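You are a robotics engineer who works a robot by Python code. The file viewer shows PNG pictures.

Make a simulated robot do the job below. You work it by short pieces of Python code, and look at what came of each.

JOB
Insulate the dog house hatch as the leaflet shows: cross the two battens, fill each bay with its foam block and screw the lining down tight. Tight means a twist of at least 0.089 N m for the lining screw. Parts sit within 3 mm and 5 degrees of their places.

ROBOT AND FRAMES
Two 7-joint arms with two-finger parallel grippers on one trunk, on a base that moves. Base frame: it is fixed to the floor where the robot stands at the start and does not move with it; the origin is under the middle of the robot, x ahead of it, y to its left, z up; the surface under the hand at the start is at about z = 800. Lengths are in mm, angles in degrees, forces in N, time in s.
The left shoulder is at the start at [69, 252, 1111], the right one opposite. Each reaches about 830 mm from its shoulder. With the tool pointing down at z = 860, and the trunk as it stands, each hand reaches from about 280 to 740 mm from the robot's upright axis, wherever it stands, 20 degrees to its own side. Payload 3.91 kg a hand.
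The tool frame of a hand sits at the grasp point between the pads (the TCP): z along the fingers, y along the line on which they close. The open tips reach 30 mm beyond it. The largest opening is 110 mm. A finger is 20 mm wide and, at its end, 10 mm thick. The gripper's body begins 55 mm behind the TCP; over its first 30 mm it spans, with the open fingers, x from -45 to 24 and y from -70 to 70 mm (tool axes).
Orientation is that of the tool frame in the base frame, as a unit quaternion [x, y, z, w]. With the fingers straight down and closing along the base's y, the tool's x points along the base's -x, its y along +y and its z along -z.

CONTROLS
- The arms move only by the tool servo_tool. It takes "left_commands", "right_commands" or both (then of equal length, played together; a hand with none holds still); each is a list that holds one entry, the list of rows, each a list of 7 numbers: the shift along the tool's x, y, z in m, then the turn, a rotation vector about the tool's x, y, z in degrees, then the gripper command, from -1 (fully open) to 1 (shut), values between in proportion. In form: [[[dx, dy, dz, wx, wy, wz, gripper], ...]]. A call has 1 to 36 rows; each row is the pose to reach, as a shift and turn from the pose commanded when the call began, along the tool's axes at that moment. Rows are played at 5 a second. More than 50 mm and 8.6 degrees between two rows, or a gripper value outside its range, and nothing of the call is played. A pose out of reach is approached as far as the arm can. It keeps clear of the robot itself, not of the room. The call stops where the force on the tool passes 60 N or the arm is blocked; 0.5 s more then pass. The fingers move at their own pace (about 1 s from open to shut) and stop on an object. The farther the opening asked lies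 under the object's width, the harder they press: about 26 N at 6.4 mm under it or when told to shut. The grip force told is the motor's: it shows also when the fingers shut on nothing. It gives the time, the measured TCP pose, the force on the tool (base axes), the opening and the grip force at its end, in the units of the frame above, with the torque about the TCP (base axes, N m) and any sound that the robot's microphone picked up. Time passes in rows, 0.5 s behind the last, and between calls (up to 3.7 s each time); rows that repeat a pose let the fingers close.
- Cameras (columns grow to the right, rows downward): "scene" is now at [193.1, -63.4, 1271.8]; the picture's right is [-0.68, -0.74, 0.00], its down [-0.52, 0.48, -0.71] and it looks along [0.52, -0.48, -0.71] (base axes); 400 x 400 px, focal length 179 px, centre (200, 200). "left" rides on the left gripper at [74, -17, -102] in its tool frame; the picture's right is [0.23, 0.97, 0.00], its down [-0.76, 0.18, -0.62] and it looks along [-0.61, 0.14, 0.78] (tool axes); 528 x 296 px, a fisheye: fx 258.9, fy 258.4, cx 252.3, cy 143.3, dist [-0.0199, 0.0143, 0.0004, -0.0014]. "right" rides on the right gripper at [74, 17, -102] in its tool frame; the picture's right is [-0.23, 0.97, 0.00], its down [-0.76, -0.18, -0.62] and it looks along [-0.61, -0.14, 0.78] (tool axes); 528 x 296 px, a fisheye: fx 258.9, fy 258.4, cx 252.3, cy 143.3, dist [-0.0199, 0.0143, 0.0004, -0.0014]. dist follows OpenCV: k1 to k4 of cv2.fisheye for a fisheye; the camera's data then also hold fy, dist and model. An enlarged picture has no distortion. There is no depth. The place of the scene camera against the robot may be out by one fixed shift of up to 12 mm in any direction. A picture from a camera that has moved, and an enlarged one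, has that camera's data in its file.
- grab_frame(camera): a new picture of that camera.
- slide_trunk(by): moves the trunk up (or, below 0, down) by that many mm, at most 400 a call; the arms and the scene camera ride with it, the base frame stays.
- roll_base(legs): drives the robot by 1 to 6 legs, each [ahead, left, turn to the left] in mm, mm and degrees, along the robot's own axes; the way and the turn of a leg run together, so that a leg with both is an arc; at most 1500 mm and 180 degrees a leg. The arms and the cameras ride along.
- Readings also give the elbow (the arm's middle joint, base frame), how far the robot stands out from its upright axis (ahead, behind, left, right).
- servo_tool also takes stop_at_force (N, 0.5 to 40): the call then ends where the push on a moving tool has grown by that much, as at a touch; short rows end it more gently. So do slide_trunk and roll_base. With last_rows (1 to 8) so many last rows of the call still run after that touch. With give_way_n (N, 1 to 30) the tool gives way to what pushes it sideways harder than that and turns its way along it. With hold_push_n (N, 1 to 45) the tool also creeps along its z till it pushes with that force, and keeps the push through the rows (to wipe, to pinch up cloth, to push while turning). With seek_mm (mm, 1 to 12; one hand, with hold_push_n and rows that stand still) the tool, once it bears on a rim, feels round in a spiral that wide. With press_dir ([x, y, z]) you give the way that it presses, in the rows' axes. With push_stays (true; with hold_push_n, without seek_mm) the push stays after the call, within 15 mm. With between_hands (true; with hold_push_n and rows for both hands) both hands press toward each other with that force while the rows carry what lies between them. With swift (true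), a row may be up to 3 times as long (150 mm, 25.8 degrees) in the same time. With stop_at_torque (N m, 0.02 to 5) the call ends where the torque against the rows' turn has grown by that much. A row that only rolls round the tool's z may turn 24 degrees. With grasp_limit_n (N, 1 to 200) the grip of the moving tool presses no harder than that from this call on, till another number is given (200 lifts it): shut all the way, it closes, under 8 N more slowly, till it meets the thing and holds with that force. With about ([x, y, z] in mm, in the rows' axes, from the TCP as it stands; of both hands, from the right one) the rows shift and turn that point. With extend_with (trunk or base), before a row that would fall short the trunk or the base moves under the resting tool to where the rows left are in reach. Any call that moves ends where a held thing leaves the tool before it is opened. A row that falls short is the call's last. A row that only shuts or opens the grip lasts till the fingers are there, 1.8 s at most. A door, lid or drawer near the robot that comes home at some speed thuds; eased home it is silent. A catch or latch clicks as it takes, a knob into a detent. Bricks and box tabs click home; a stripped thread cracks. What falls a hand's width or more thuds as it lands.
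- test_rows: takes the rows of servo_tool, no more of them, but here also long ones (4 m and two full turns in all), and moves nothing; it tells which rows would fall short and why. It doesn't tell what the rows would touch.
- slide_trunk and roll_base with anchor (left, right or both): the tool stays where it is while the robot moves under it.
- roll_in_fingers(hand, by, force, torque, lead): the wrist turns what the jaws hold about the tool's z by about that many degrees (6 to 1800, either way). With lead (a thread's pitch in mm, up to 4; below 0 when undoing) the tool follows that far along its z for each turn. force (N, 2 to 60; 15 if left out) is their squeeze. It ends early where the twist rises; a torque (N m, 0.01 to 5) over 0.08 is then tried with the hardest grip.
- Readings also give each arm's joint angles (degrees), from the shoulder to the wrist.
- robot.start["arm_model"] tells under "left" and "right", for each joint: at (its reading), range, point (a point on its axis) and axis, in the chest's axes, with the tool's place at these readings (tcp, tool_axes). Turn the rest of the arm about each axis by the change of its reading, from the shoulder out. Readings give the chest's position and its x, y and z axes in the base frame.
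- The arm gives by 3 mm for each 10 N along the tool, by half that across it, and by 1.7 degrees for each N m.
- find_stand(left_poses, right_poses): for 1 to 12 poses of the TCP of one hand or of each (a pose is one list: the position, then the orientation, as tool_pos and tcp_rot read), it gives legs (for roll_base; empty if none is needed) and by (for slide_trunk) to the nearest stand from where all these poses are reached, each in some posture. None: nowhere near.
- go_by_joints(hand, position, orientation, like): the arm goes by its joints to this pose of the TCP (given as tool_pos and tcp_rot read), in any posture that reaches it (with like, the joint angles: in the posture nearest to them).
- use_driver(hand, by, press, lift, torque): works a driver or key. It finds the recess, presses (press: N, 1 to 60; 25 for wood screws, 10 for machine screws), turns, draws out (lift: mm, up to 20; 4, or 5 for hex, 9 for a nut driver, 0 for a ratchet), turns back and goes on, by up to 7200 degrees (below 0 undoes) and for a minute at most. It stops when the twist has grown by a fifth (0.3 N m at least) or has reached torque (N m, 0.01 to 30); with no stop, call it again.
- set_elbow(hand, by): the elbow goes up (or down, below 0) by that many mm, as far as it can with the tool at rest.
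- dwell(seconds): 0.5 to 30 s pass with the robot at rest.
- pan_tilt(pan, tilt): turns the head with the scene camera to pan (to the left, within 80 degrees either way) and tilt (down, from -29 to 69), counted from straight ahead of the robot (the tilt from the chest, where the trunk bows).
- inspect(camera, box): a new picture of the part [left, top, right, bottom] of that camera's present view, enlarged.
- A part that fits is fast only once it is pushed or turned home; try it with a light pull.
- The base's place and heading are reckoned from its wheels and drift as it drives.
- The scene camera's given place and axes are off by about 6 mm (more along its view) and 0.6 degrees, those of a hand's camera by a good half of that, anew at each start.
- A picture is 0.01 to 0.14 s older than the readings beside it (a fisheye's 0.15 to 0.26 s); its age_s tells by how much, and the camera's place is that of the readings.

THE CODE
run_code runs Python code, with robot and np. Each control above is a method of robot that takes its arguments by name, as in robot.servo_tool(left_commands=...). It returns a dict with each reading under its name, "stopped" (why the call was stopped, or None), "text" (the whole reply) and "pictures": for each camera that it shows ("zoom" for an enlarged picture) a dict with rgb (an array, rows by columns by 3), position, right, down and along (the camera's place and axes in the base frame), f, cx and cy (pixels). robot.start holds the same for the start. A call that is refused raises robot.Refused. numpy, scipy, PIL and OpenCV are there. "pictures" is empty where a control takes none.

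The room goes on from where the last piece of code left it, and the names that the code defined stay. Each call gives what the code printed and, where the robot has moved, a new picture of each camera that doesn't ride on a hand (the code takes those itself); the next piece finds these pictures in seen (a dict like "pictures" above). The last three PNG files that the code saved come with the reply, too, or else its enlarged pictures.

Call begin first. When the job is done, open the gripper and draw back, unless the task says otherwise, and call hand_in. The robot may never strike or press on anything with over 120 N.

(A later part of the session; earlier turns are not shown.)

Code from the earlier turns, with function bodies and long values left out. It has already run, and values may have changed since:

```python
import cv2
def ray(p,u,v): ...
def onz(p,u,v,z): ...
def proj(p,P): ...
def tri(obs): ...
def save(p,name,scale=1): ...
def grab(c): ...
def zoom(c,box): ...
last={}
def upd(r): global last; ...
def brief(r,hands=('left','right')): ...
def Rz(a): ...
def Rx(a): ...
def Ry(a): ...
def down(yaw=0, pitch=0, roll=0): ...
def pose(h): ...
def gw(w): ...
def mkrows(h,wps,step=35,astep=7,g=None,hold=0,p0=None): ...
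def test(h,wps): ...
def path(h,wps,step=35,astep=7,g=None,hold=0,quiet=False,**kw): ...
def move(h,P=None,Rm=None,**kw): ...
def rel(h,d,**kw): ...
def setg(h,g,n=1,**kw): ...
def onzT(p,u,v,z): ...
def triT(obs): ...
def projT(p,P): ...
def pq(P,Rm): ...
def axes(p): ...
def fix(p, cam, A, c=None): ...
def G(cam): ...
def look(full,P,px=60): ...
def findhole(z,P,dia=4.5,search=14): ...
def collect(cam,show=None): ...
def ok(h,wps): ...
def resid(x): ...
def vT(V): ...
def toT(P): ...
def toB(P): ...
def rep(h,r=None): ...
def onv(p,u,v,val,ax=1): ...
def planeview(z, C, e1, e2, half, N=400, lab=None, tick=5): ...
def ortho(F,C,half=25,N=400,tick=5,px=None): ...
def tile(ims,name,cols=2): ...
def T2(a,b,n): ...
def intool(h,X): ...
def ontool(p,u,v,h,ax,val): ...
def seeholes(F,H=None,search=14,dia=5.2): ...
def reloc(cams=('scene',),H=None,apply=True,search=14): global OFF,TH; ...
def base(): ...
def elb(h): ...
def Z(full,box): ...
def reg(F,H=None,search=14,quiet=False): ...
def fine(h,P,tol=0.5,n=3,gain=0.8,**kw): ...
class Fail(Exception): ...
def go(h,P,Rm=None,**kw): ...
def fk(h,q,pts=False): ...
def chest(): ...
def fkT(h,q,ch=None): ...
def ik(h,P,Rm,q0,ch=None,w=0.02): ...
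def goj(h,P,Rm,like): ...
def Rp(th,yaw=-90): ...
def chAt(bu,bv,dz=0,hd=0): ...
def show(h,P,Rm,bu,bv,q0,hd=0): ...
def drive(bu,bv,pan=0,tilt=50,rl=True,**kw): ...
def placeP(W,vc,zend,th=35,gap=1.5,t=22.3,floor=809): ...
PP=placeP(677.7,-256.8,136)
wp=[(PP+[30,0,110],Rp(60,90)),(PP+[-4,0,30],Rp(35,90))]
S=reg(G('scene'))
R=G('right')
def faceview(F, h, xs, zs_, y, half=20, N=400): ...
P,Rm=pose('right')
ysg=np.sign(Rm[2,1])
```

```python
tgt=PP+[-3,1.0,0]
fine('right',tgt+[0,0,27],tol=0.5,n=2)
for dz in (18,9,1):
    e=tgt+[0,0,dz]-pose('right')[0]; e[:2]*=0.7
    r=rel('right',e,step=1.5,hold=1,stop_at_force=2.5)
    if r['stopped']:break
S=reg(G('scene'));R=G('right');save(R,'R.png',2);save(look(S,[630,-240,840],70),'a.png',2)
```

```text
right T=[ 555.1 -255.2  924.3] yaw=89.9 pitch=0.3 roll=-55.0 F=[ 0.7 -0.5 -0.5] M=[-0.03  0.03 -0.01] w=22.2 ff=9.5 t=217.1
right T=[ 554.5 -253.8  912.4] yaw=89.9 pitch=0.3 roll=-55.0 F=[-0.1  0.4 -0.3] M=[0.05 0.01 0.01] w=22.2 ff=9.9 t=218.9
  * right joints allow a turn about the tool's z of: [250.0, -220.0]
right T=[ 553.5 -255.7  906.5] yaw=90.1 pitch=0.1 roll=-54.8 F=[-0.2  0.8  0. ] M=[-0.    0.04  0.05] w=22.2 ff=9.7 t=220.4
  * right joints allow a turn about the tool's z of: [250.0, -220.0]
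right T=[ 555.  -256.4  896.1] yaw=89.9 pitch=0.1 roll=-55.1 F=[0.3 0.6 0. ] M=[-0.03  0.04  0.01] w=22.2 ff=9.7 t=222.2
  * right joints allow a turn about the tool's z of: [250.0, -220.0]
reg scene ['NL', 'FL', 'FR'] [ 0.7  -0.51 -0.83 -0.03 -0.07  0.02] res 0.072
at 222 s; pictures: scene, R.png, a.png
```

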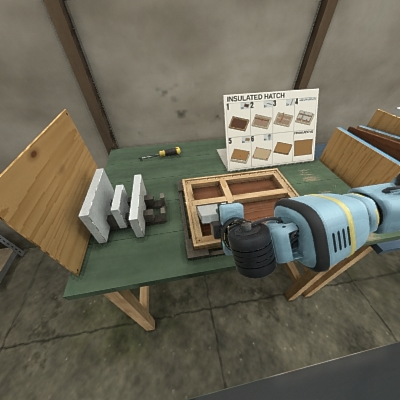

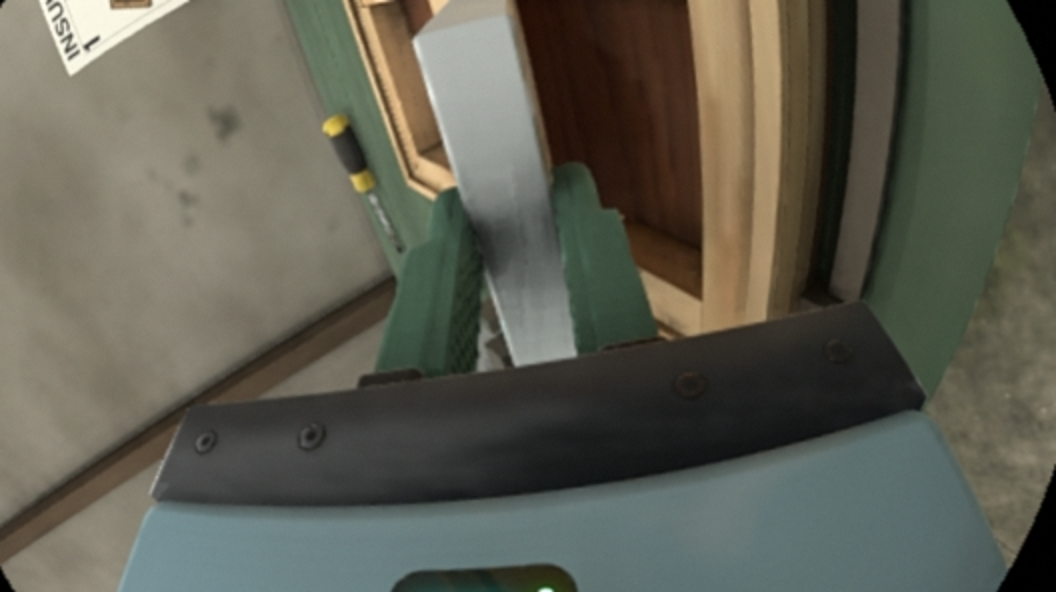

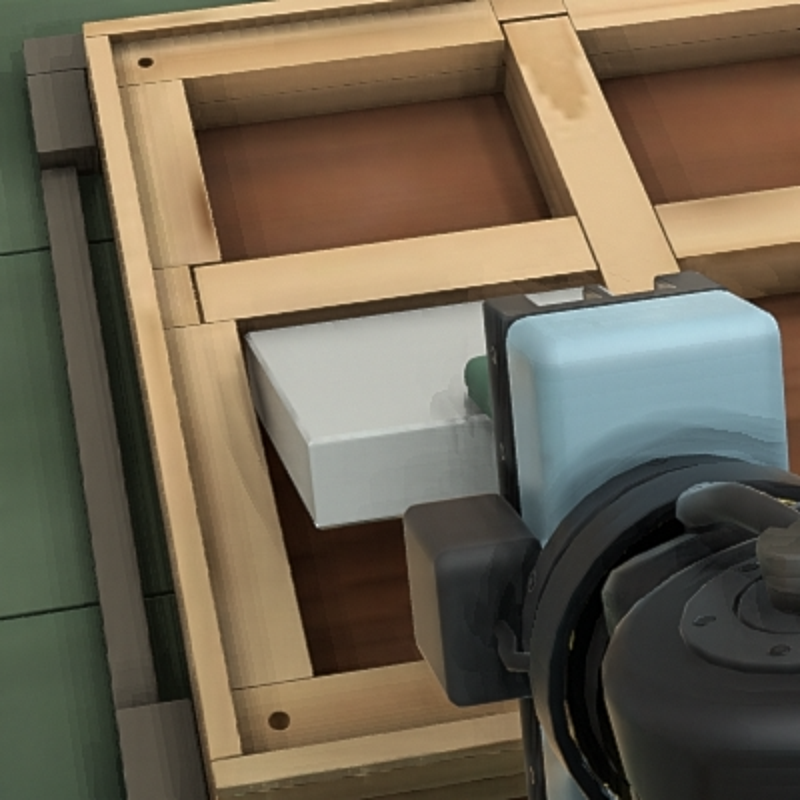

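```python
def dn(th):
    a=np.radians(th); return np.array([np.cos(a),0,-np.sin(a)]),np.array([np.sin(a),0,np.cos(a)])
def tcpQ(Q,th,w):
    d,n=dn(th); return np.array(Q,float)-30*d+w/2*n
def Qnow(h='right'):
    P,Rm=pose(h); n=Rm[:,1]*np.sign(Rm[2,1]); return P+30*Rm[:,2]-last[h+'_width']/2*n
r=rel('right',[5,0,-1],step=0.8,hold=1,stop_at_force=2)
Q=Qnow();print(Q)
r=setg('right',gw(50),n=3)
Q=Qnow();print(Q)
S=G('scene');R=G('right');i1=look(S,[630,-240,840],70);i2=R
vq=pose('right')[0][1]
r=path('right',[(tcpQ([572,vq,849],45,50),Rp(45,90)),(tcpQ([564,vq,845],55,50),Rp(55,90))],step=5,astep=2.5,hold=1);print(Qnow())
S=G('scene');R=G('right');tile([i1,i2,look(S,[630,-240,840],70),R],'a.png')
```

```text
right T=[ 559.8 -255.8  896.2] yaw=89.9 pitch=0.2 roll=-54.9 F=[-1.2  0.8  1.1] M=[-0.    0.04 -0.04] w=22.2 ff=9.9 t=224.0
  * right joints allow a turn about the tool's z of: [250.0, -220.0]
[ 578.01 -255.78  869.88]
right T=[ 561.  -255.9  895.9] yaw=89.9 pitch=0.2 roll=-54.9 F=[-0.8 -0.4 -0.3] M=[-0.02 -0.02  0.01] w=50.4 ff=0.0 t=225.2
  * right joints allow a turn about the tool's z of: [250.0, -220.0]
[ 571.12 -255.8   858.04]
right T=[ 567.4 -257.   883.7] yaw=90.3 pitch=-0.1 roll=-35.4 F=[ 0.1 -0.3 -0.8] M=[-0.    0.03 -0.01] w=50.4 ff=0.1 t=227.5
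  * right joints allow a turn about the tool's z of: [250.0, -200.0]
[ 564.28 -257.08  844.65]
at 227 s; pictures: scene, a.png
```

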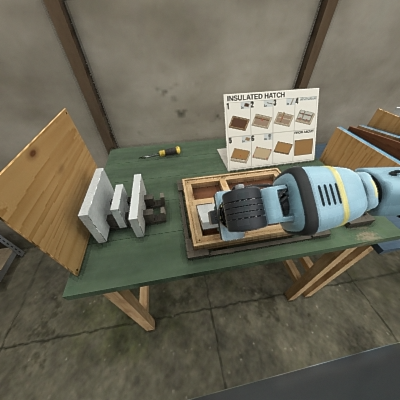

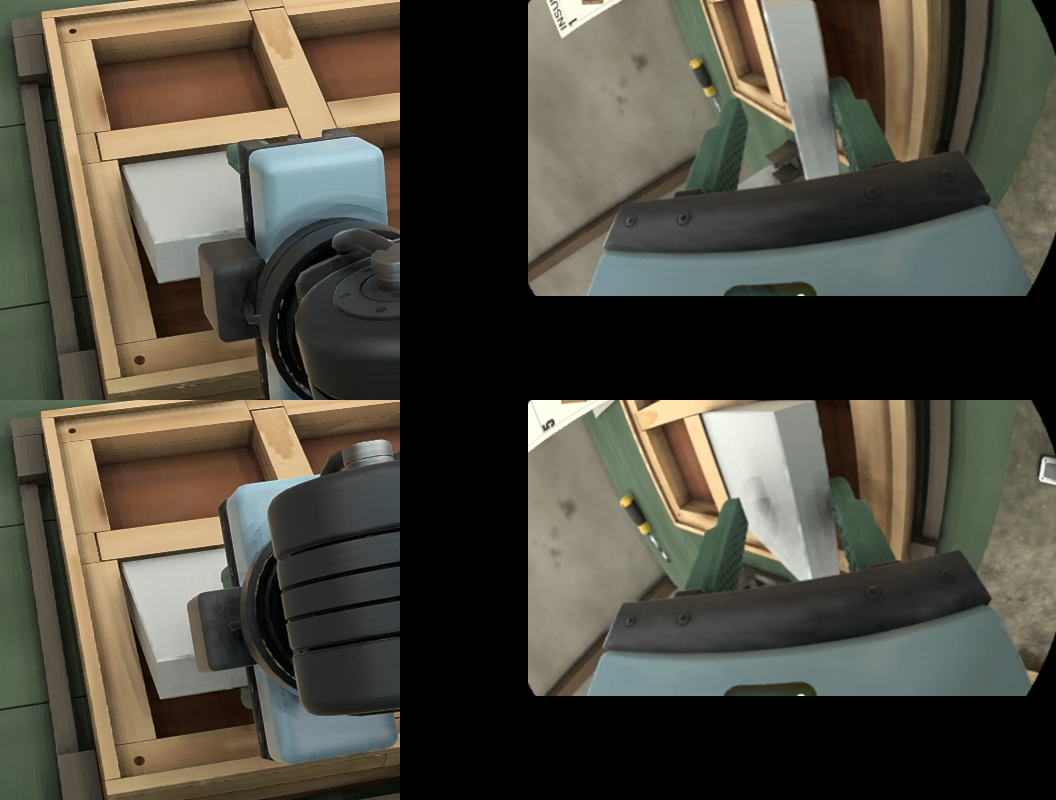

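```python
r=path('right',[(tcpQ([556,vq,841],55,50),None),(tcpQ([540,vq,842],55,50),None)],step=2,hold=1,stop_at_force=4);print(Qnow())
S=G('scene');R=G('right');tile([look(S,[630,-240,840],70),R],'a.png')
```

```text
right T=[ 542.1 -255.7  881. ] yaw=90.4 pitch=-0.0 roll=-34.9 F=[-0.2 -0.2  0.2] M=[0.04 0.01 0.01] w=50.4 ff=0.2 t=230.7
  * right joints allow a turn about the tool's z of: [250.0, -210.0]
[ 538.61 -255.69  841.98]
at 231 s; pictures: scene, a.png
```

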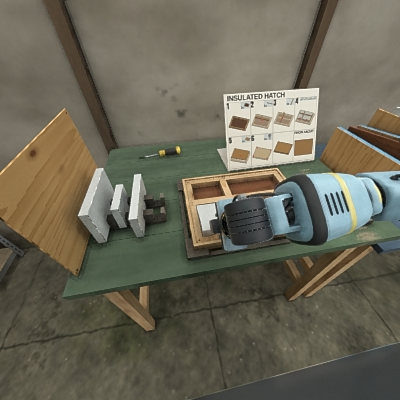

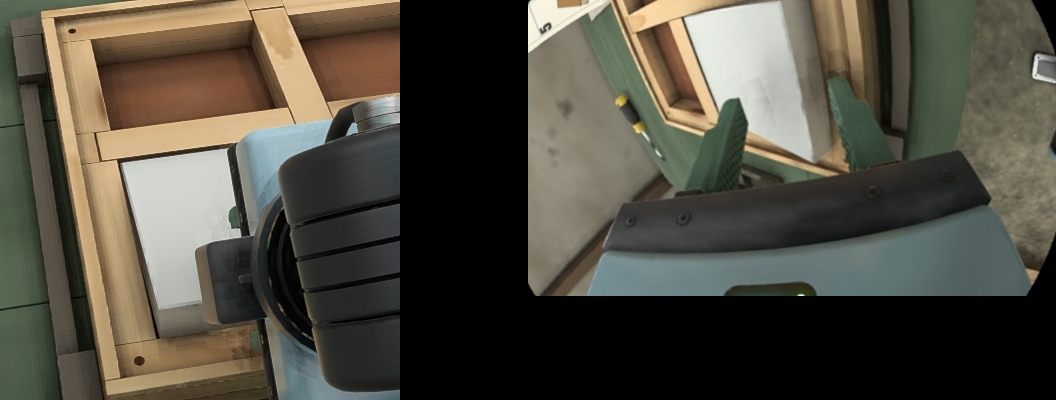

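```python
r=path('right',[(tcpQ([557,vq,842],55,50),None)],step=1.2,hold=1,stop_at_force=2.5);print(Qnow())
r=rel('right',[-8,0,2],step=3,hold=1)
S=G('scene');R=G('right');tile([look(S,[630,-240,840],70),R],'a.png')
```

```text
right T=[ 560.7 -256.2  880.7] yaw=90.4 pitch=-0.0 roll=-34.9 F=[ 0.2  0.3 -0.7] M=[ 0.02  0.01 -0.01] w=50.4 ff=0.1 t=234.3
  * right joints allow a turn about the tool's z of: [250.0, -210.0]
[ 557.21 -256.26  841.68]
right T=[ 553.2 -256.5  882.5] yaw=90.3 pitch=-0.1 roll=-35.0 F=[-0.4  0.7  0.3] M=[ 0.01  0.01 -0.01] w=50.4 ff=0.1 t=235.4
  * right joints allow a turn about the tool's z of: [250.0, -210.0]
at 235 s; pictures: scene, a.png
```

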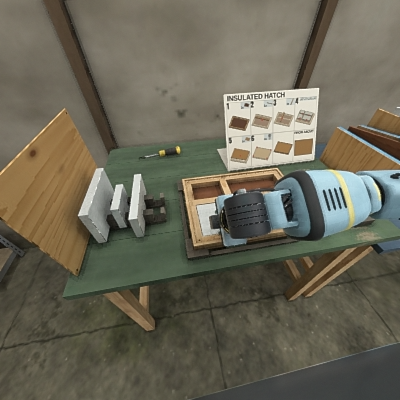

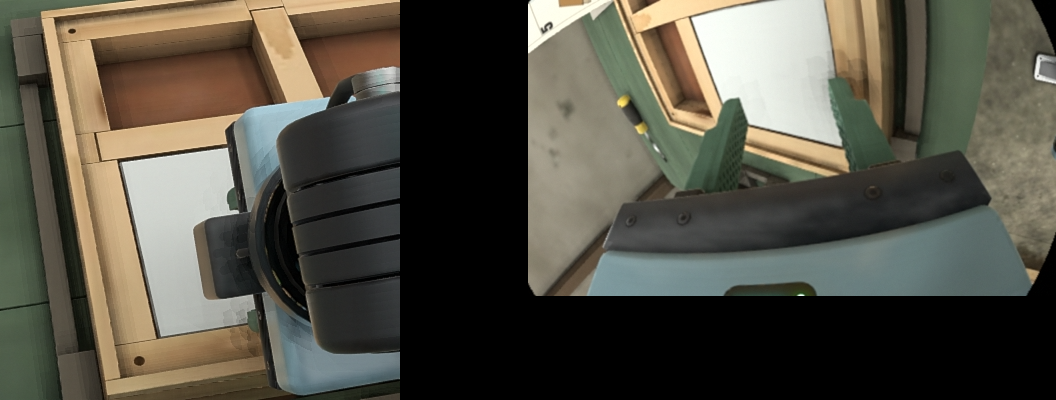

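```python
def to_rack(bv,v,ztop,half):
    r=rel('right',[0,0,60],hold=1,quiet=True)
    P=pose('right')[0]
    r=path('right',[([P[0]+20,P[1],1030],down(90))],hold=1,quiet=True)
    (bu0,bv0),_=base()
    r=go('right',[bu0+470,bv0-150,1050],down(0),g=gw(44),quiet=True)
    drive(170,bv,pan=-15)
    r=go('right',[640,v-17,1050],down(0),hold=2);elb('right')
    R=G('right');S=reg(G('scene'))
    tile([ortho(R,[695+half,v,ztop],25),ortho(R,[695-half,v,ztop],25),ortho(S,[695+half,v,ztop],25),ortho(S,[695-half,v,ztop],25)],'a.png')
to_rack(0,-17.5,899,100)
```

```text
scene NL [1.66 1.68]; scene FL [1.67 1.23]; scene FR [1.54 1.06]; scene NR [1.2  1.24]; dth -0.055 shift [1.52 1.3 ]
base (array([173.1,   4.9]), np.float64(0.75))
right T=[ 638.   -35.2 1049.7] yaw=0.1 pitch=0.2 roll=0.0 F=[-0.2  0.7  0.2] M=[ 0.02 -0.    0.02] w=44.2 ff=0.1 t=245.6
  * right joints allow a turn about the tool's z of: [110.0, -250.0]
right elbow [ 557. -327. 1188.] joints [129.6, 19.0, -83.6, 97.1, 101.9, -98.5, 80.0] chest [ 218.    1. 1130.]
reg scene ['NL', 'FL', 'FR', 'NR'] [ 0.49  0.01  0.22  0.01 -0.03  0.  ] res 0.11549999999999999
at 246 s; pictures: scene, a.png
```

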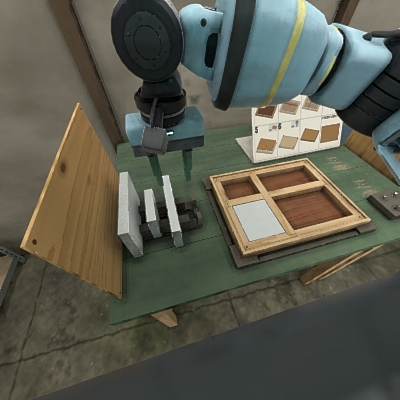

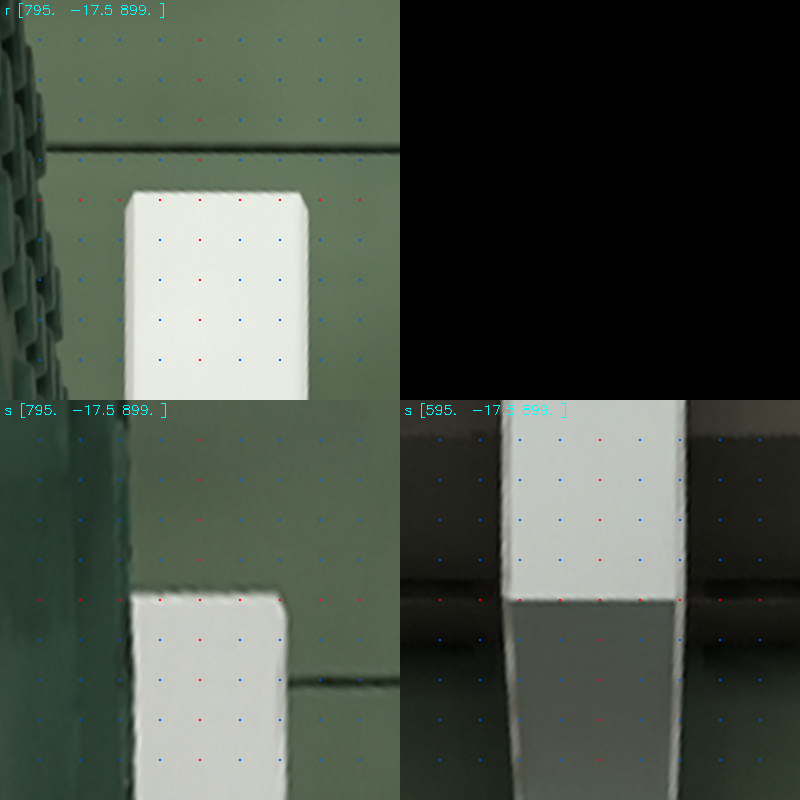

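```python
def pick_foam(v,ztop,uc=695.3):
    r=go('right',[uc,v,ztop+60],down(0),hold=2,quiet=True)
    r=go('right',[uc,v,ztop+11],down(0),hold=2,step=10,stop_at_force=3,quiet=True)
    if r['stopped']: raise Fail('touch')
    fine('right',[uc,v,ztop+11],tol=0.8,n=2)
    r=setg('right',1.0,n=3,grasp_limit_n=12)
    Pg=pose('right')[0]
    r=rel('right',[0,0,60],step=8,hold=1,stop_at_force=4)
    if r['stopped']: raise Fail('snag')
    return Pg
Pg=pick_foam(-18,899)
r=go('right',[695,-60,1040],down(0),quiet=True)
r=go('right',[680,-200,1040],down(90));elb('right')
drive(150,-230,pan=-15,tilt=48)
PP=placeP(790,-438.7,Pg[2]-814);print(PP)
wp=[(PP+[10,0,110],Rp(60,90)),(PP+[-4,0,30],Rp(35,90))]
if ok('right',wp+[(PP,Rp(35,90)),(PP+[-20,0,0],Rp(55,90))]):
    r=path('right',wp,hold=2);elb('right')
S=reg(G('scene'));R=G('right');save(R,'R.png',2);save(look(S,[750,-438,860],120),'a.png',2)
tile(faceview(S,'right',[-100,100,-100,100],[96,96,11,11],-11.2),'b.png')
```

```text
right T=[696.3 -19.2 911.3] yaw=-0.1 pitch=-0.0 roll=0.0 F=[-1.  -0.1 -0.2] M=[-0.01  0.01  0.  ] w=44.2 ff=0.1 t=250.5
right T=[694.7 -17.9 911.4] yaw=-0.1 pitch=-0.0 roll=0.0 F=[ 0.9 -0.2  0. ] M=[-0.04  0.    0.  ] w=22.5 ff=10.0 t=252.5
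  * right joints allow a turn about the tool's z of: [100.0, -240.0]
right T=[695.7 -17.  971.5] yaw=-0.1 pitch=-0.0 roll=0.0 F=[ 0.1 -0.3 -0.9] M=[0.03 0.   0.03] w=22.5 ff=9.7 t=255.4
  * right joints allow a turn about the tool's z of: [100.0, -240.0]
right T=[ 678.1 -199.3 1039.8] yaw=90.1 pitch=-0.1 roll=-0.2 F=[ 0.1  0.  -0.1] M=[ 0.04 -0.01 -0.02] w=22.5 ff=10.1 t=259.9
  * right joints allow a turn about the tool's z of: [200.0, -140.0]
right elbow [ 507. -442. 1155.] joints [124.1, 41.1, -79.0, 100.5, 97.1, -103.8, -29.0] chest [ 219.    2. 1130.]
scene NL [ 1.4  -1.82]; scene FL [ 1.08 -2.16]; scene NR [ 1.14 -1.48]; dth -0.049 shift [ 1.2  -1.82]
base (array([ 142.8, -235.4]), np.float64(-0.71))
[ 702.32 -438.7   874.  ]
right T=[ 696.7 -438.9  902.8] yaw=89.7 pitch=0.1 roll=-54.8 F=[ 0.3 -0.1 -0.6] M=[ 0.03 -0.01  0.02] w=22.5 ff=10.5 t=265.9
  * right joints allow a turn about the tool's z of: [260.0, -210.0]
right elbow [ 430. -723. 1052.] joints [102.1, 49.6, -92.0, 123.8, 18.1, -74.1, -3.9] chest [ 193. -235. 1129.]
reg scene ['NL', 'FL', 'NR'] [ 0.13  0.04 -0.38  0.01 -0.02 -0.  ] res 0.006
at 266 s; pictures: scene, R.png, a.png, b.png
```

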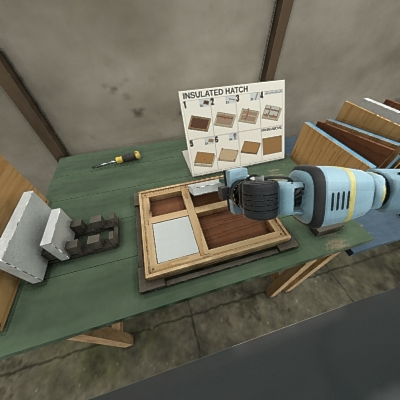

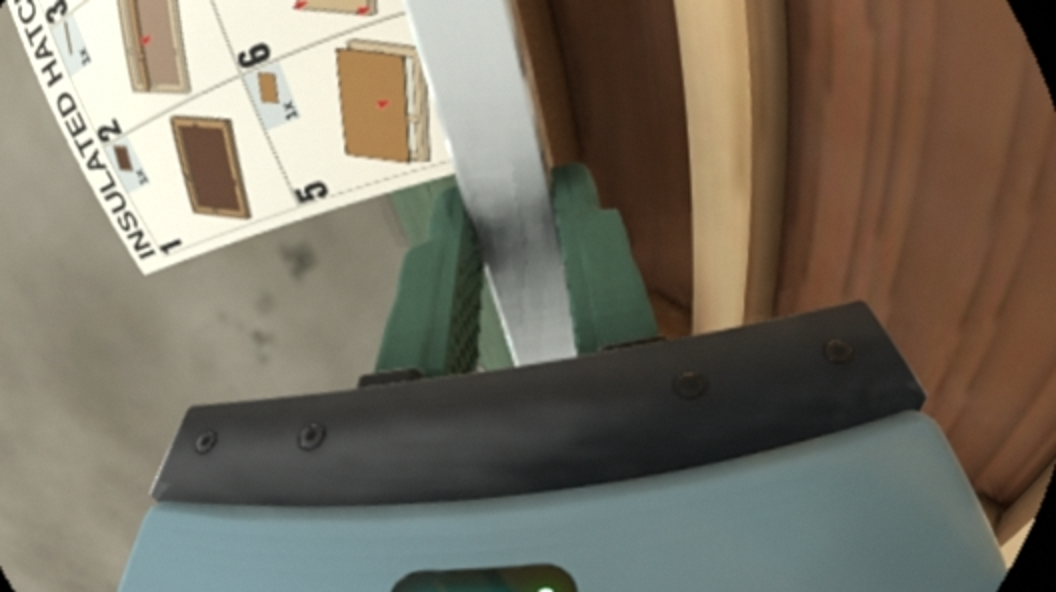

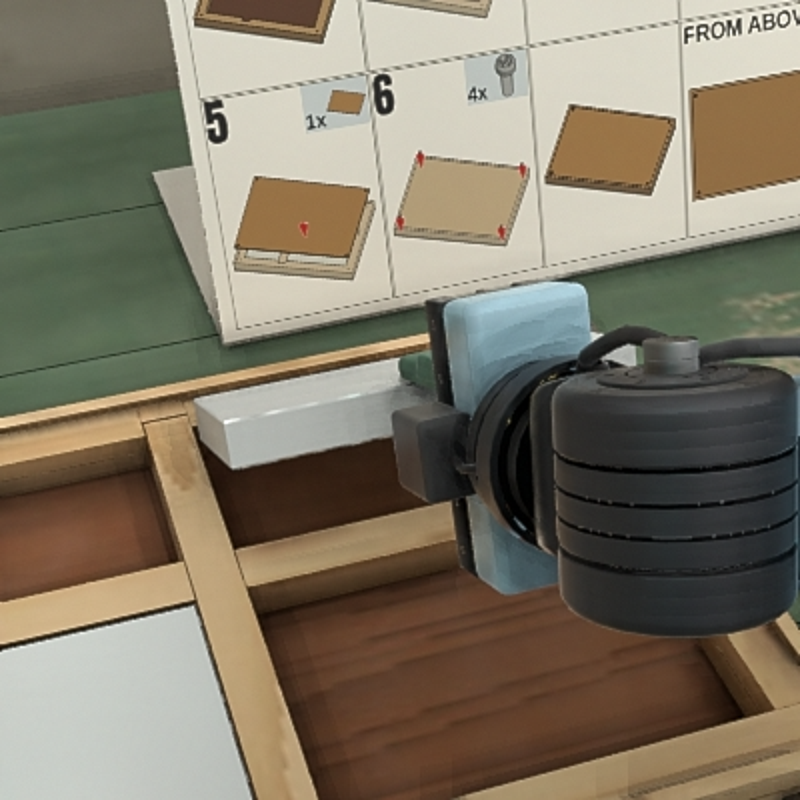

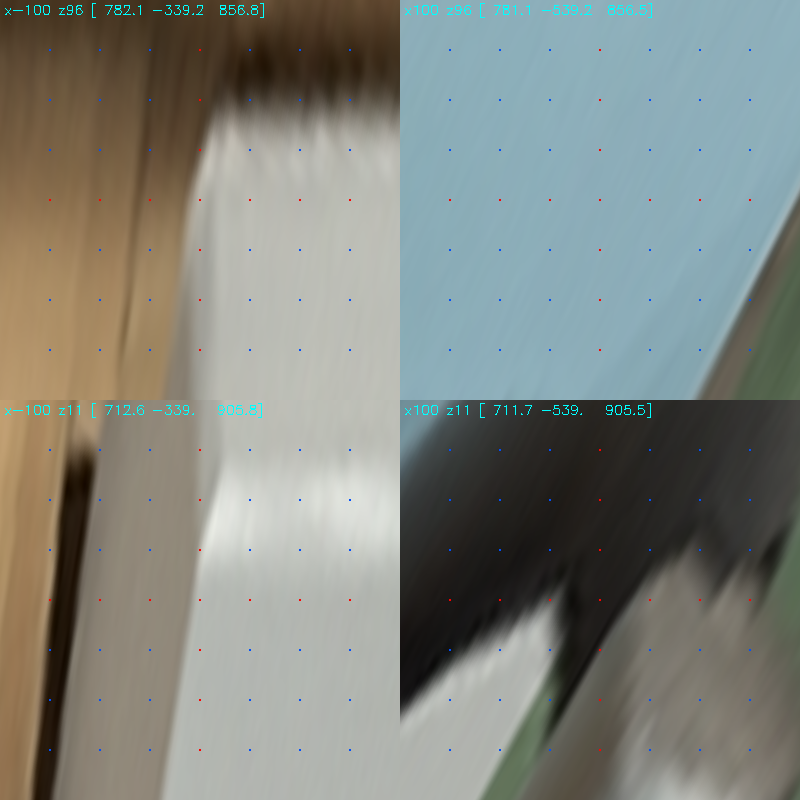

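```python
def lower_foam(PP,dv):
    tgt=PP+[-3,dv,0]
    fine('right',tgt+[0,0,27],tol=0.5,n=2)
    for dz in (18,9,1):
        e=tgt+[0,0,dz]-pose('right')[0]; e[:2]*=0.7
        r=rel('right',e,step=1.5,hold=1,stop_at_force=2.5,quiet=True); rep('right')
        if r['stopped']: return False
    r=rel('right',[5,0,-0.5],step=0.8,hold=1,stop_at_force=2)
    return True
print(lower_foam(PP,-0.7))
S=reg(G('scene'));R=G('right');tile([look(S,[760,-380,840],60),R],'a.png')
```

```text
right T=[ 700.3 -439.2  900.5] yaw=89.7 pitch=-0.1 roll=-54.8 F=[ 0.3  0.7 -0.3] M=[-0.04  0.02 -0.02] w=22.5 ff=10.0 t=267.0
right T=[ 699.1 -439.4  893. ] yaw=89.9 pitch=-0.3 roll=-55.0 F=[0.  0.2 0.8] M=[ 0.03  0.02 -0.02] w=22.5 ff=10.0 t=268.9 STOP=stopped in row 7 (right hand): the force on the tool changed by as much as was asked; the commanded pose now lies on the row's line, as far along as the tool got
  * right joints allow a turn about the tool's z of: [260.0, -210.0] | stopped in row 7 (right hand): the force on the tool changed by as much as was asked; the commanded pose now lies on the row's line, as far along as the tool got
right T=[ 699.1 -439.4  893. ] yaw=89.9 pitch=-0.3 roll=-55.0 F=[0.  0.2 0.8] M=[ 0.03  0.02 -0.02] w=22.5 ff=10.0 t=268.9
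False
reg scene ['NL', 'FL', 'NR'] [ 0.32  0.13 -0.36  0.01 -0.04  0.  ] res 0.021
at 269 s; pictures: scene, a.png
```

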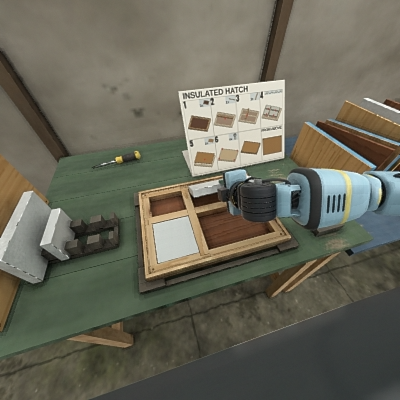

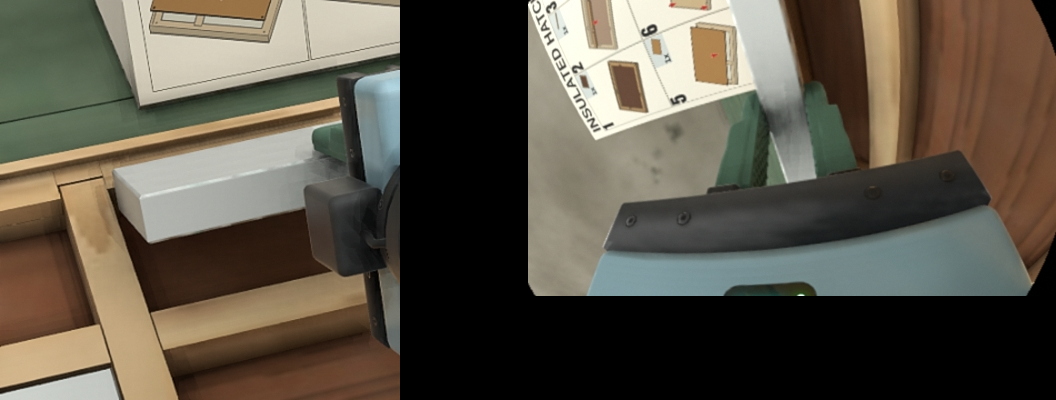

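```python
i0=ortho(S,[770,-340,831],20)
r=rel('right',[0,0,-1.5],step=0.5,hold=4)
r=upd(robot.dwell(seconds=1.0));rep('right')
r=rel('right',[0,0,2.5],step=1,hold=3)
tile([i0],'a.png',1)
```

```text
right T=[ 699.3 -439.4  892.5] yaw=89.9 pitch=-0.5 roll=-55.2 F=[0.5 0.9 1.3] M=[-0.1  -0.07  0.04] w=22.5 ff=10.4 t=270.4
  * right joints allow a turn about the tool's z of: [260.0, -210.0]
right T=[ 699.3 -439.3  892.5] yaw=89.9 pitch=-0.5 roll=-55.2 F=[-0.5  0.1 -0.8] M=[-0.11 -0.05  0.  ] w=22.5 ff=10.2 t=271.4
right T=[ 700.2 -439.5  895.1] yaw=89.9 pitch=-0.3 roll=-55.0 F=[ 0.1  0.7 -0.1] M=[ 0.03 -0.01  0.02] w=22.5 ff=10.6 t=272.7
  * right joints allow a turn about the tool's z of: [260.0, -210.0]
at 273 s; pictures: scene, a.png
```

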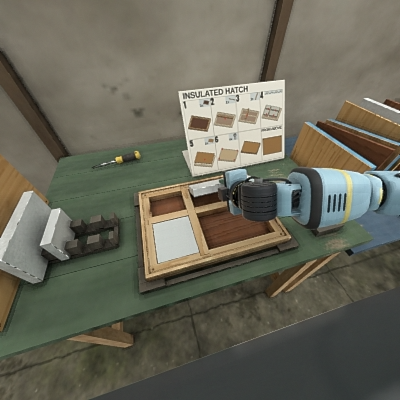

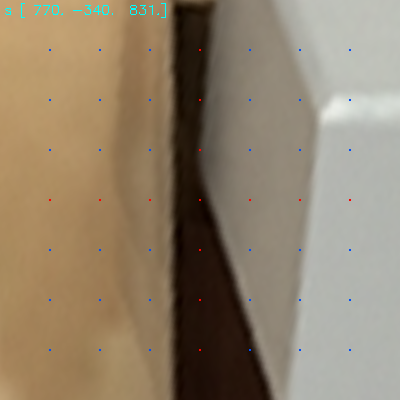

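```python
print(lower_foam(PP,1.0))
S=reg(G('scene'));R=G('right');tile([look(S,[760,-380,840],60),R],'a.png')
```

```text
right T=[ 699.2 -437.   900.9] yaw=89.9 pitch=-0.3 roll=-55.0 F=[ 0.1  0.  -0.2] M=[-0.01 -0.   -0.01] w=22.5 ff=10.3 t=273.7
right T=[ 700.3 -440.1  893.2] yaw=90.0 pitch=-0.7 roll=-55.5 F=[ 0.7 -0.1  2.3] M=[-0.18 -0.13  0.01] w=22.5 ff=10.0 t=275.4
right T=[ 699.7 -438.7  886.5] yaw=90.0 pitch=-0.5 roll=-55.6 F=[ 0.1 -0.5  1.6] M=[-0.23 -0.15  0.07] w=22.8 ff=11.8 t=277.2 STOP=stopped in row 6 (right hand): the force on the tool changed by as much as was asked; the commanded pose now lies on the row's line, as far along as the tool got
  * right joints allow a turn about the tool's z of: [260.0, -210.0] | stopped in row 6 (right hand): the force on the tool changed by as much as was asked; the commanded pose now lies on the row's line, as far along as the tool got
right T=[ 699.7 -438.7  886.5] yaw=90.0 pitch=-0.5 roll=-55.6 F=[ 0.1 -0.5  1.6] M=[-0.23 -0.15  0.07] w=22.8 ff=11.8 t=277.2
False
reg scene ['NL', 'FL', 'NR'] [ 0.19  0.05 -0.39  0.01 -0.04 -0.01] res 0.0135
at 277 s; pictures: scene, a.png
```

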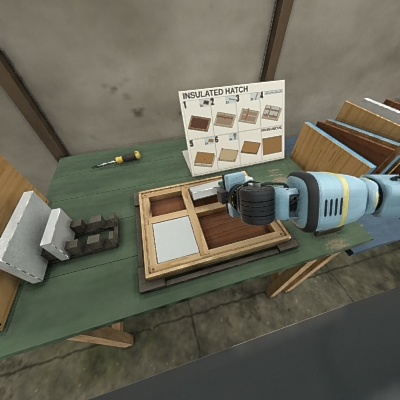

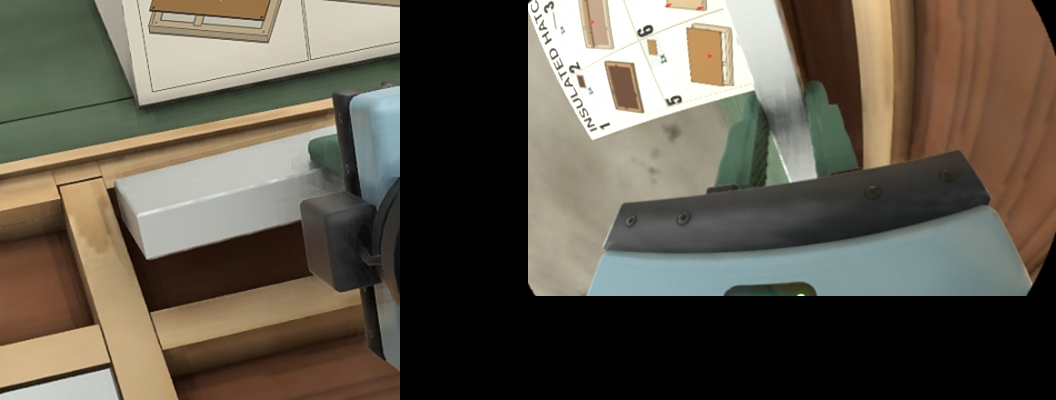

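```python
r=rel('right',[-1,0,14],step=3,hold=2)
S=reg(G('scene'));R=G('right')
def toolview(F,h,C,e1,e2,half,N=500,px=None,tick=5):
    P,Rm=pose(h);Cw=P+Rm@np.array(C,float)
    z=F if px is None else look(F,Cw,px)
    return planeview(z,Cw,Rm@np.array(e1,float),Rm@np.array(e2,float),half,N,f"{F['cam'][0]} {C}",tick)
tile([toolview(R,'right',[20,11.3,11],[1,0,0],[0,0,1],60,500,280,10),toolview(R,'right',[20,-11.3,11],[1,0,0],[0,0,1],60,500,280,10)],'a.png')
save(look(S,[760,-400,860],90),'b.png',2)
```

```text
right T=[ 697.8 -438.3  900. ] yaw=89.6 pitch=-0.5 roll=-55.0 F=[ 1.  -0.1 -0.7] M=[-0.02  0.02  0.  ] w=22.2 ff=9.9 t=278.6
  * right joints allow a turn about the tool's z of: [260.0, -210.0]
reg scene ['NL', 'FL', 'NR'] [ 0.13  0.04 -0.34  0.01 -0.02 -0.01] res 0.006
at 279 s; pictures: scene, a.png, b.png
```

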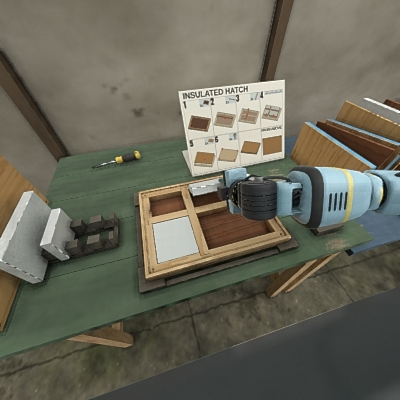

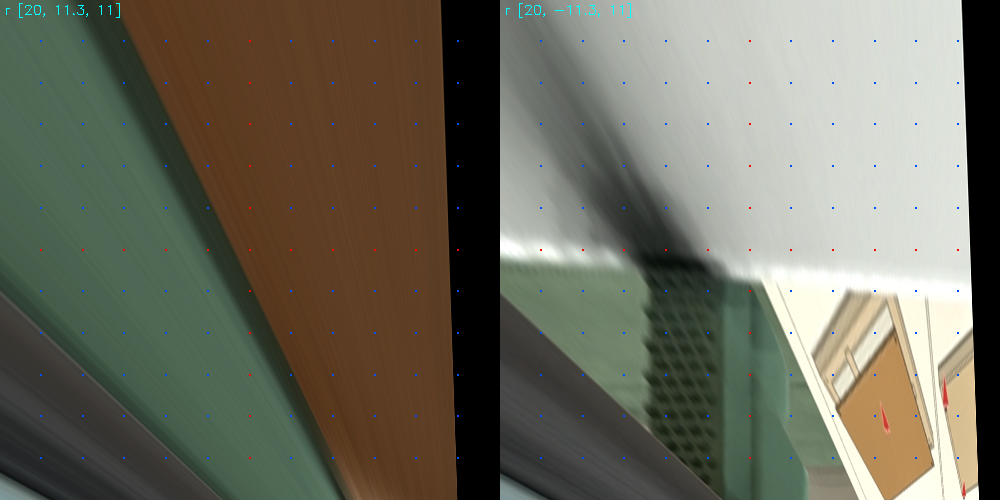

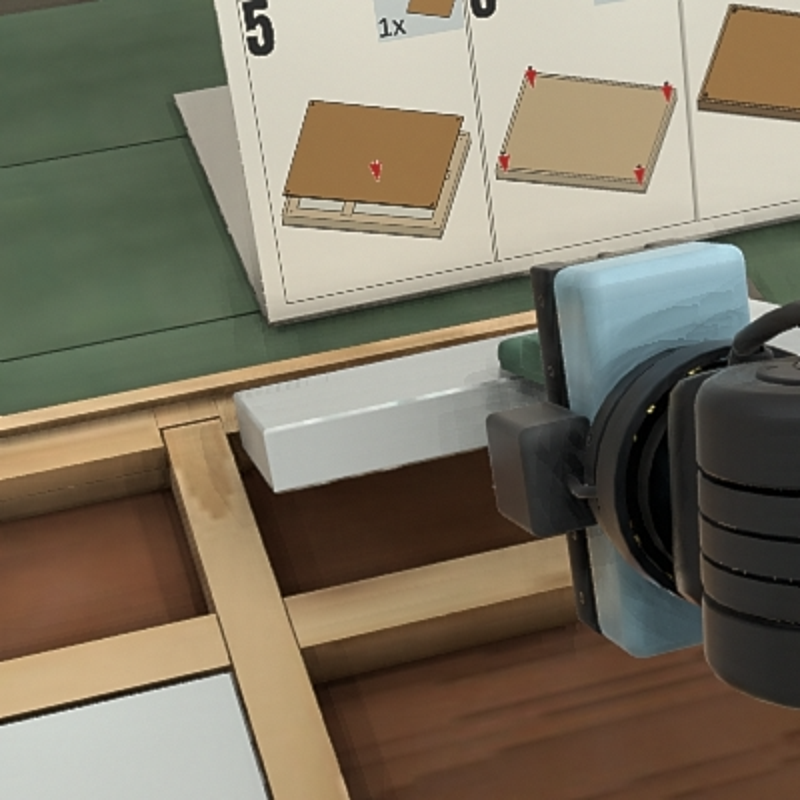

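```python
r=setg('right',1.0,n=2,grasp_limit_n=18)
P,Rm=pose('right'); piv=P+20*Rm[:,2]
tw=5.0
Rn=Rp(35,90)@Ry(-tw); Pn=piv-20*Rn[:,2]
r=move('right',Pn,Rn,astep=1.5,hold=2)
def blockview(F,piv,Rb,x,zs_,y,half=20,N=400):
    ims=[]
    for z_ in zs_:
        C=piv+Rb@np.array([x,y,z_]); ims.append(planeview(look(F,C,50),C,Rb[:,2],-Rb[:,1],half,N,f"{C.round(1)}"))
    return ims
S=reg(G('scene'))
z=look(S,[750,-345,870],50);save(z,'a.png',2.5)
P,Rm=pose('right'); piv=P+20*Rm[:,2];Rb=Rm@Ry(tw)
for n_,c_ in dict(nt=[-100,-11.3,-9],nb=[-100,11.3,-9],ft=[-100,-11.3,76],fb=[-100,11.3,76]).items():
    X=piv+Rb@np.array(c_);print(n_,X,projT(z,[X])*2.5)
```

```text
right T=[ 697.8 -438.3  899.9] yaw=89.6 pitch=-0.5 roll=-55.0 F=[-1.1 -0.2 -0.6] M=[ 0.02 -0.02  0.01] w=22.1 ff=15.0 t=279.1
  * right joints allow a turn about the tool's z of: [260.0, -210.0]
right T=[ 697.7 -439.8  900.7] yaw=94.3 pitch=3.2 roll=-55.4 F=[-0.5  0.4 -0.9] M=[ 0.    0.   -0.02] w=22.1 ff=15.3 t=280.4
  * right joints allow a turn about the tool's z of: [270.0, -210.0]
reg scene ['NL', 'FL', 'NR'] [ 0.34 -0.08 -0.49 -0.   -0.04  0.  ] res 0.0345
nt [ 712.81 -338.05  904.4 ] [[507.16 515.25]]
nb [ 699.95 -337.97  885.82] [[532.78 662.09]]
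ft [ 782.71 -337.56  856.04] [[412.51 436.55]]
fb [ 769.85 -337.49  837.46] [[435.65 564.86]]
at 280 s; pictures: scene, a.png
```

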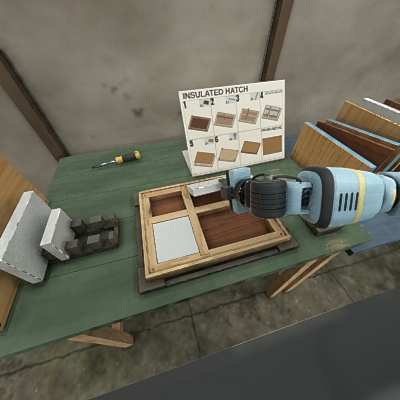

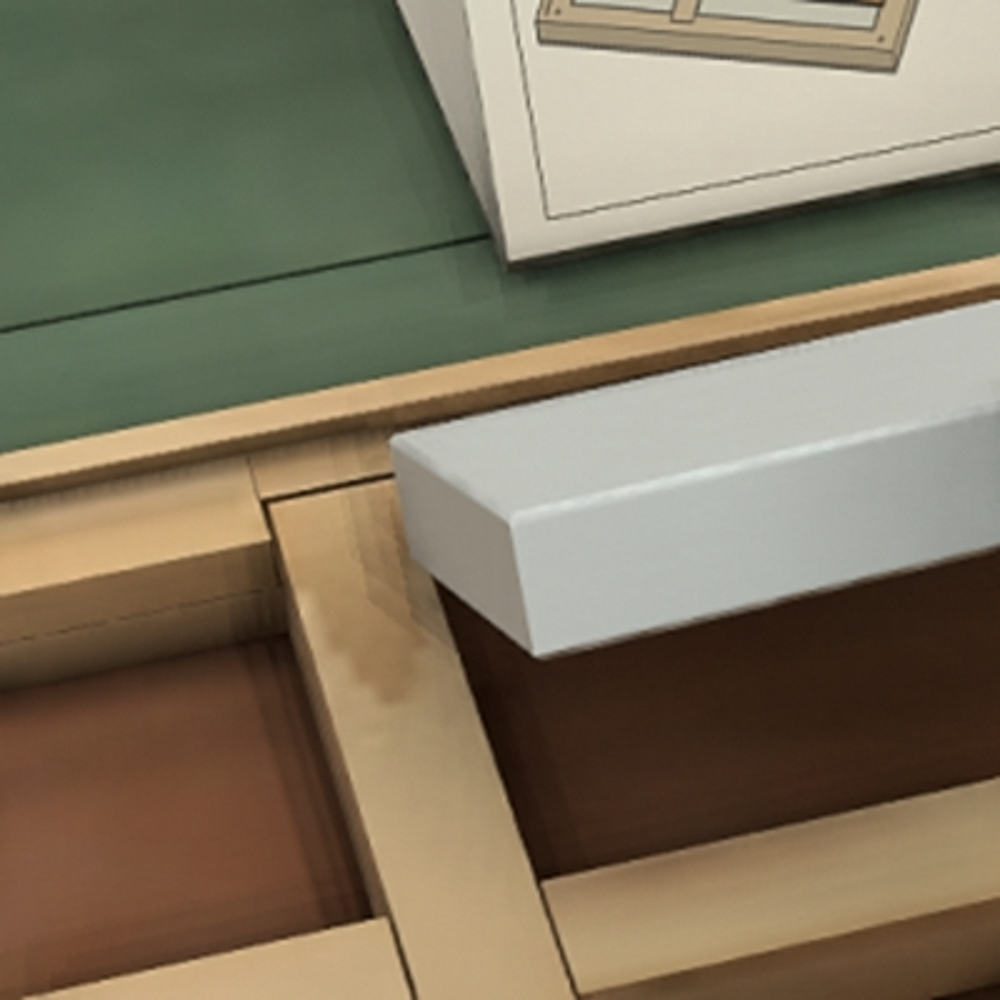

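```python
tw=2.6
Rn=Rp(35,90)@Ry(-tw); Pn=piv-20*Rn[:,2]
r=move('right',Pn,Rn,astep=1.0,hold=2)
def cornercheck(half,Lb,tw,C,name='a.png',zn=-9):
    S=reg(G('scene'))
    z=look(S,C,50);im=cv2.resize(z['rgb'],None,fx=2.5,fy=2.5,interpolation=cv2.INTER_CUBIC)
    P,Rm=pose('right'); piv=P+20*Rm[:,2];Rb=Rm@Ry(tw)
    for n_,c_ in dict(nt=[-half,-11.3,zn],nb=[-half,11.3,zn],ft=[-half,-11.3,Lb+zn],fb=[-half,11.3,Lb+zn]).items():
        X=piv+Rb@np.array(c_);uv=projT(z,[X])[0]*2.5;print(n_,X,uv); cv2.circle(im,(int(uv[0]),int(uv[1])),2,(255,0,0),-1)
    print('px/mm',np.linalg.norm(np.diff(projT(z,[X,X+[0,1,0]]),axis=0))*2.5)
    save(im,name)
cornercheck(100,85,tw,[750,-345,870])
```

```text
right T=[ 698.1 -438.3  901.5] yaw=92.4 pitch=1.2 roll=-54.8 F=[-0.4  0.9  0.7] M=[ 0.02 -0.   -0.03] w=22.1 ff=14.5 t=281.5
  * right joints allow a turn about the tool's z of: [270.0, -210.0]
reg scene ['NL', 'FL', 'NR'] [ 0.45  0.03 -0.33  0.01 -0.05  0.  ] res 0.0345
nt [ 713.13 -337.3   903.94] [502.81 517.44]
nb [ 700.11 -337.44  885.47] [530.15 664.17]
ft [ 782.6  -337.24  854.97] [412.21 442.4 ]
fb [ 769.58 -337.38  836.5 ] [436.78 570.5 ]
px/mm 5.78177516601143
at 282 s; pictures: scene, a.png
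```

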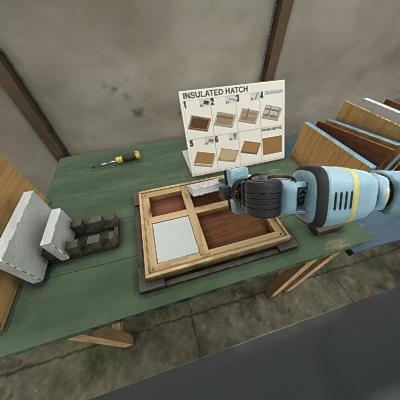

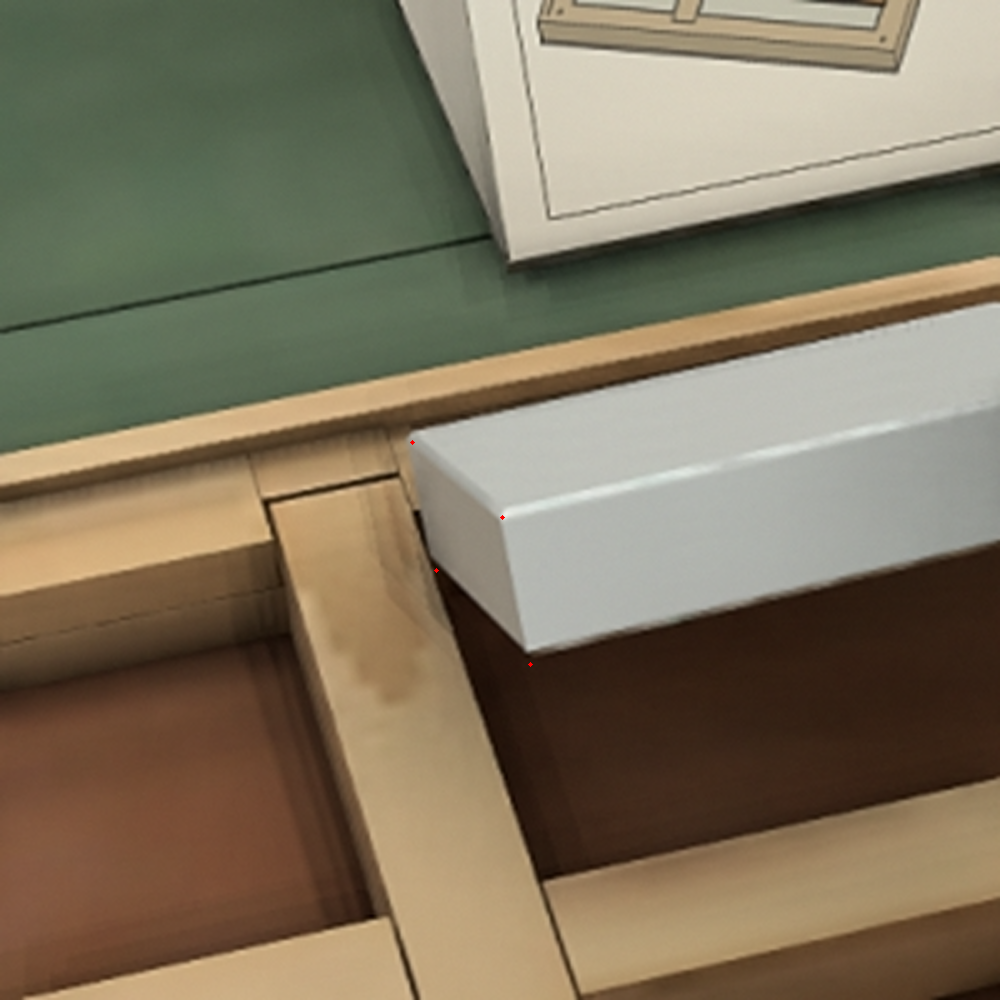

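```python
def creep(h,tgt,dz=2.0,gain=0.6,Mlim=0.09,Flim=2.0,nmax=25,verbose=True):
    tgt=np.array(tgt,float)
    for i in range(nmax):
        e=tgt-pose(h)[0]
        if e[2]>-0.6: return True
        lat=np.abs(e[1])
        d=np.r_[e[:2]*gain,max(e[2],-dz) if lat<0.9 else 0.0]
        r=rel(h,d,step=50,hold=2,quiet=True)
        M=vT(last[h+'_moment']);F=vT(last[h+'_wrist_force'])
        if verbose: print(pose(h)[0].round(1),F.round(1),M.round(2))
        if np.abs(M).max()>Mlim or F[2]>Flim: return False
    return False
print(creep('right',[698.5,-440.0,875]))
S=reg(G('scene'));R=G('right');tile([look(S,[760,-380,840],60),R],'a.png')
```

```text
[ 698.7 -439.9  901.5] [ 0.5 -1.1  0.8] [0.01 0.01 0.03]
[ 699.2 -439.9  898.6] [0.2 0.3 0.3] [ 0.02  0.01 -0.02]
[ 699.4 -440.3  897.3] [-0.3  0.4 -0.6] [-0.02  0.02  0.01]
[ 697.4 -439.9  895.5] [-0.7  0.1  0.3] [-0.01  0.01 -0.02]
[ 699.3 -439.6  892.8] [ 0.1 -0.4 -0.6] [ 0.01  0.   -0.01]
[ 698.2 -438.7  890.3] [-0.1  0.2  0.8] [-0.02  0.05  0.01]
[ 697.8 -440.2  890.1] [-0.1  0.5  0.5] [-0.05  0.02  0.02]
[ 698.4 -441.5  888.7] [-0.   0.9  0.4] [0.02 0.01 0.04]
[ 698.5 -441.4  888.7] [-0.4  0.5  0.2] [-0.    0.01  0.05]
[ 698.9 -439.2  888.2] [-0.4  0.6 -0.5] [-0.01 -0.    0.01]
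[ 698.1 -438.7  886.5] [-0.4 -0.5  0.2] [ 0.05 -0.01 -0.01]
[ 699.8 -440.   885.4] [-0.2  0.2  0.4] [ 0.03 -0.02  0.03]
[ 697.8 -438.2  884.8] [-0.4  0.6 -0.2] [-0.01  0.02  0.  ]
[ 698.7 -440.5  884.5] [-1.6  0.6 -0.6] [0.1  0.02 0.03]
False
reg scene ['NL', 'FL', 'NR'] [ 0.38  0.   -0.41  0.   -0.05  0.  ] res 0.036
at 291 s; pictures: scene, a.png
```

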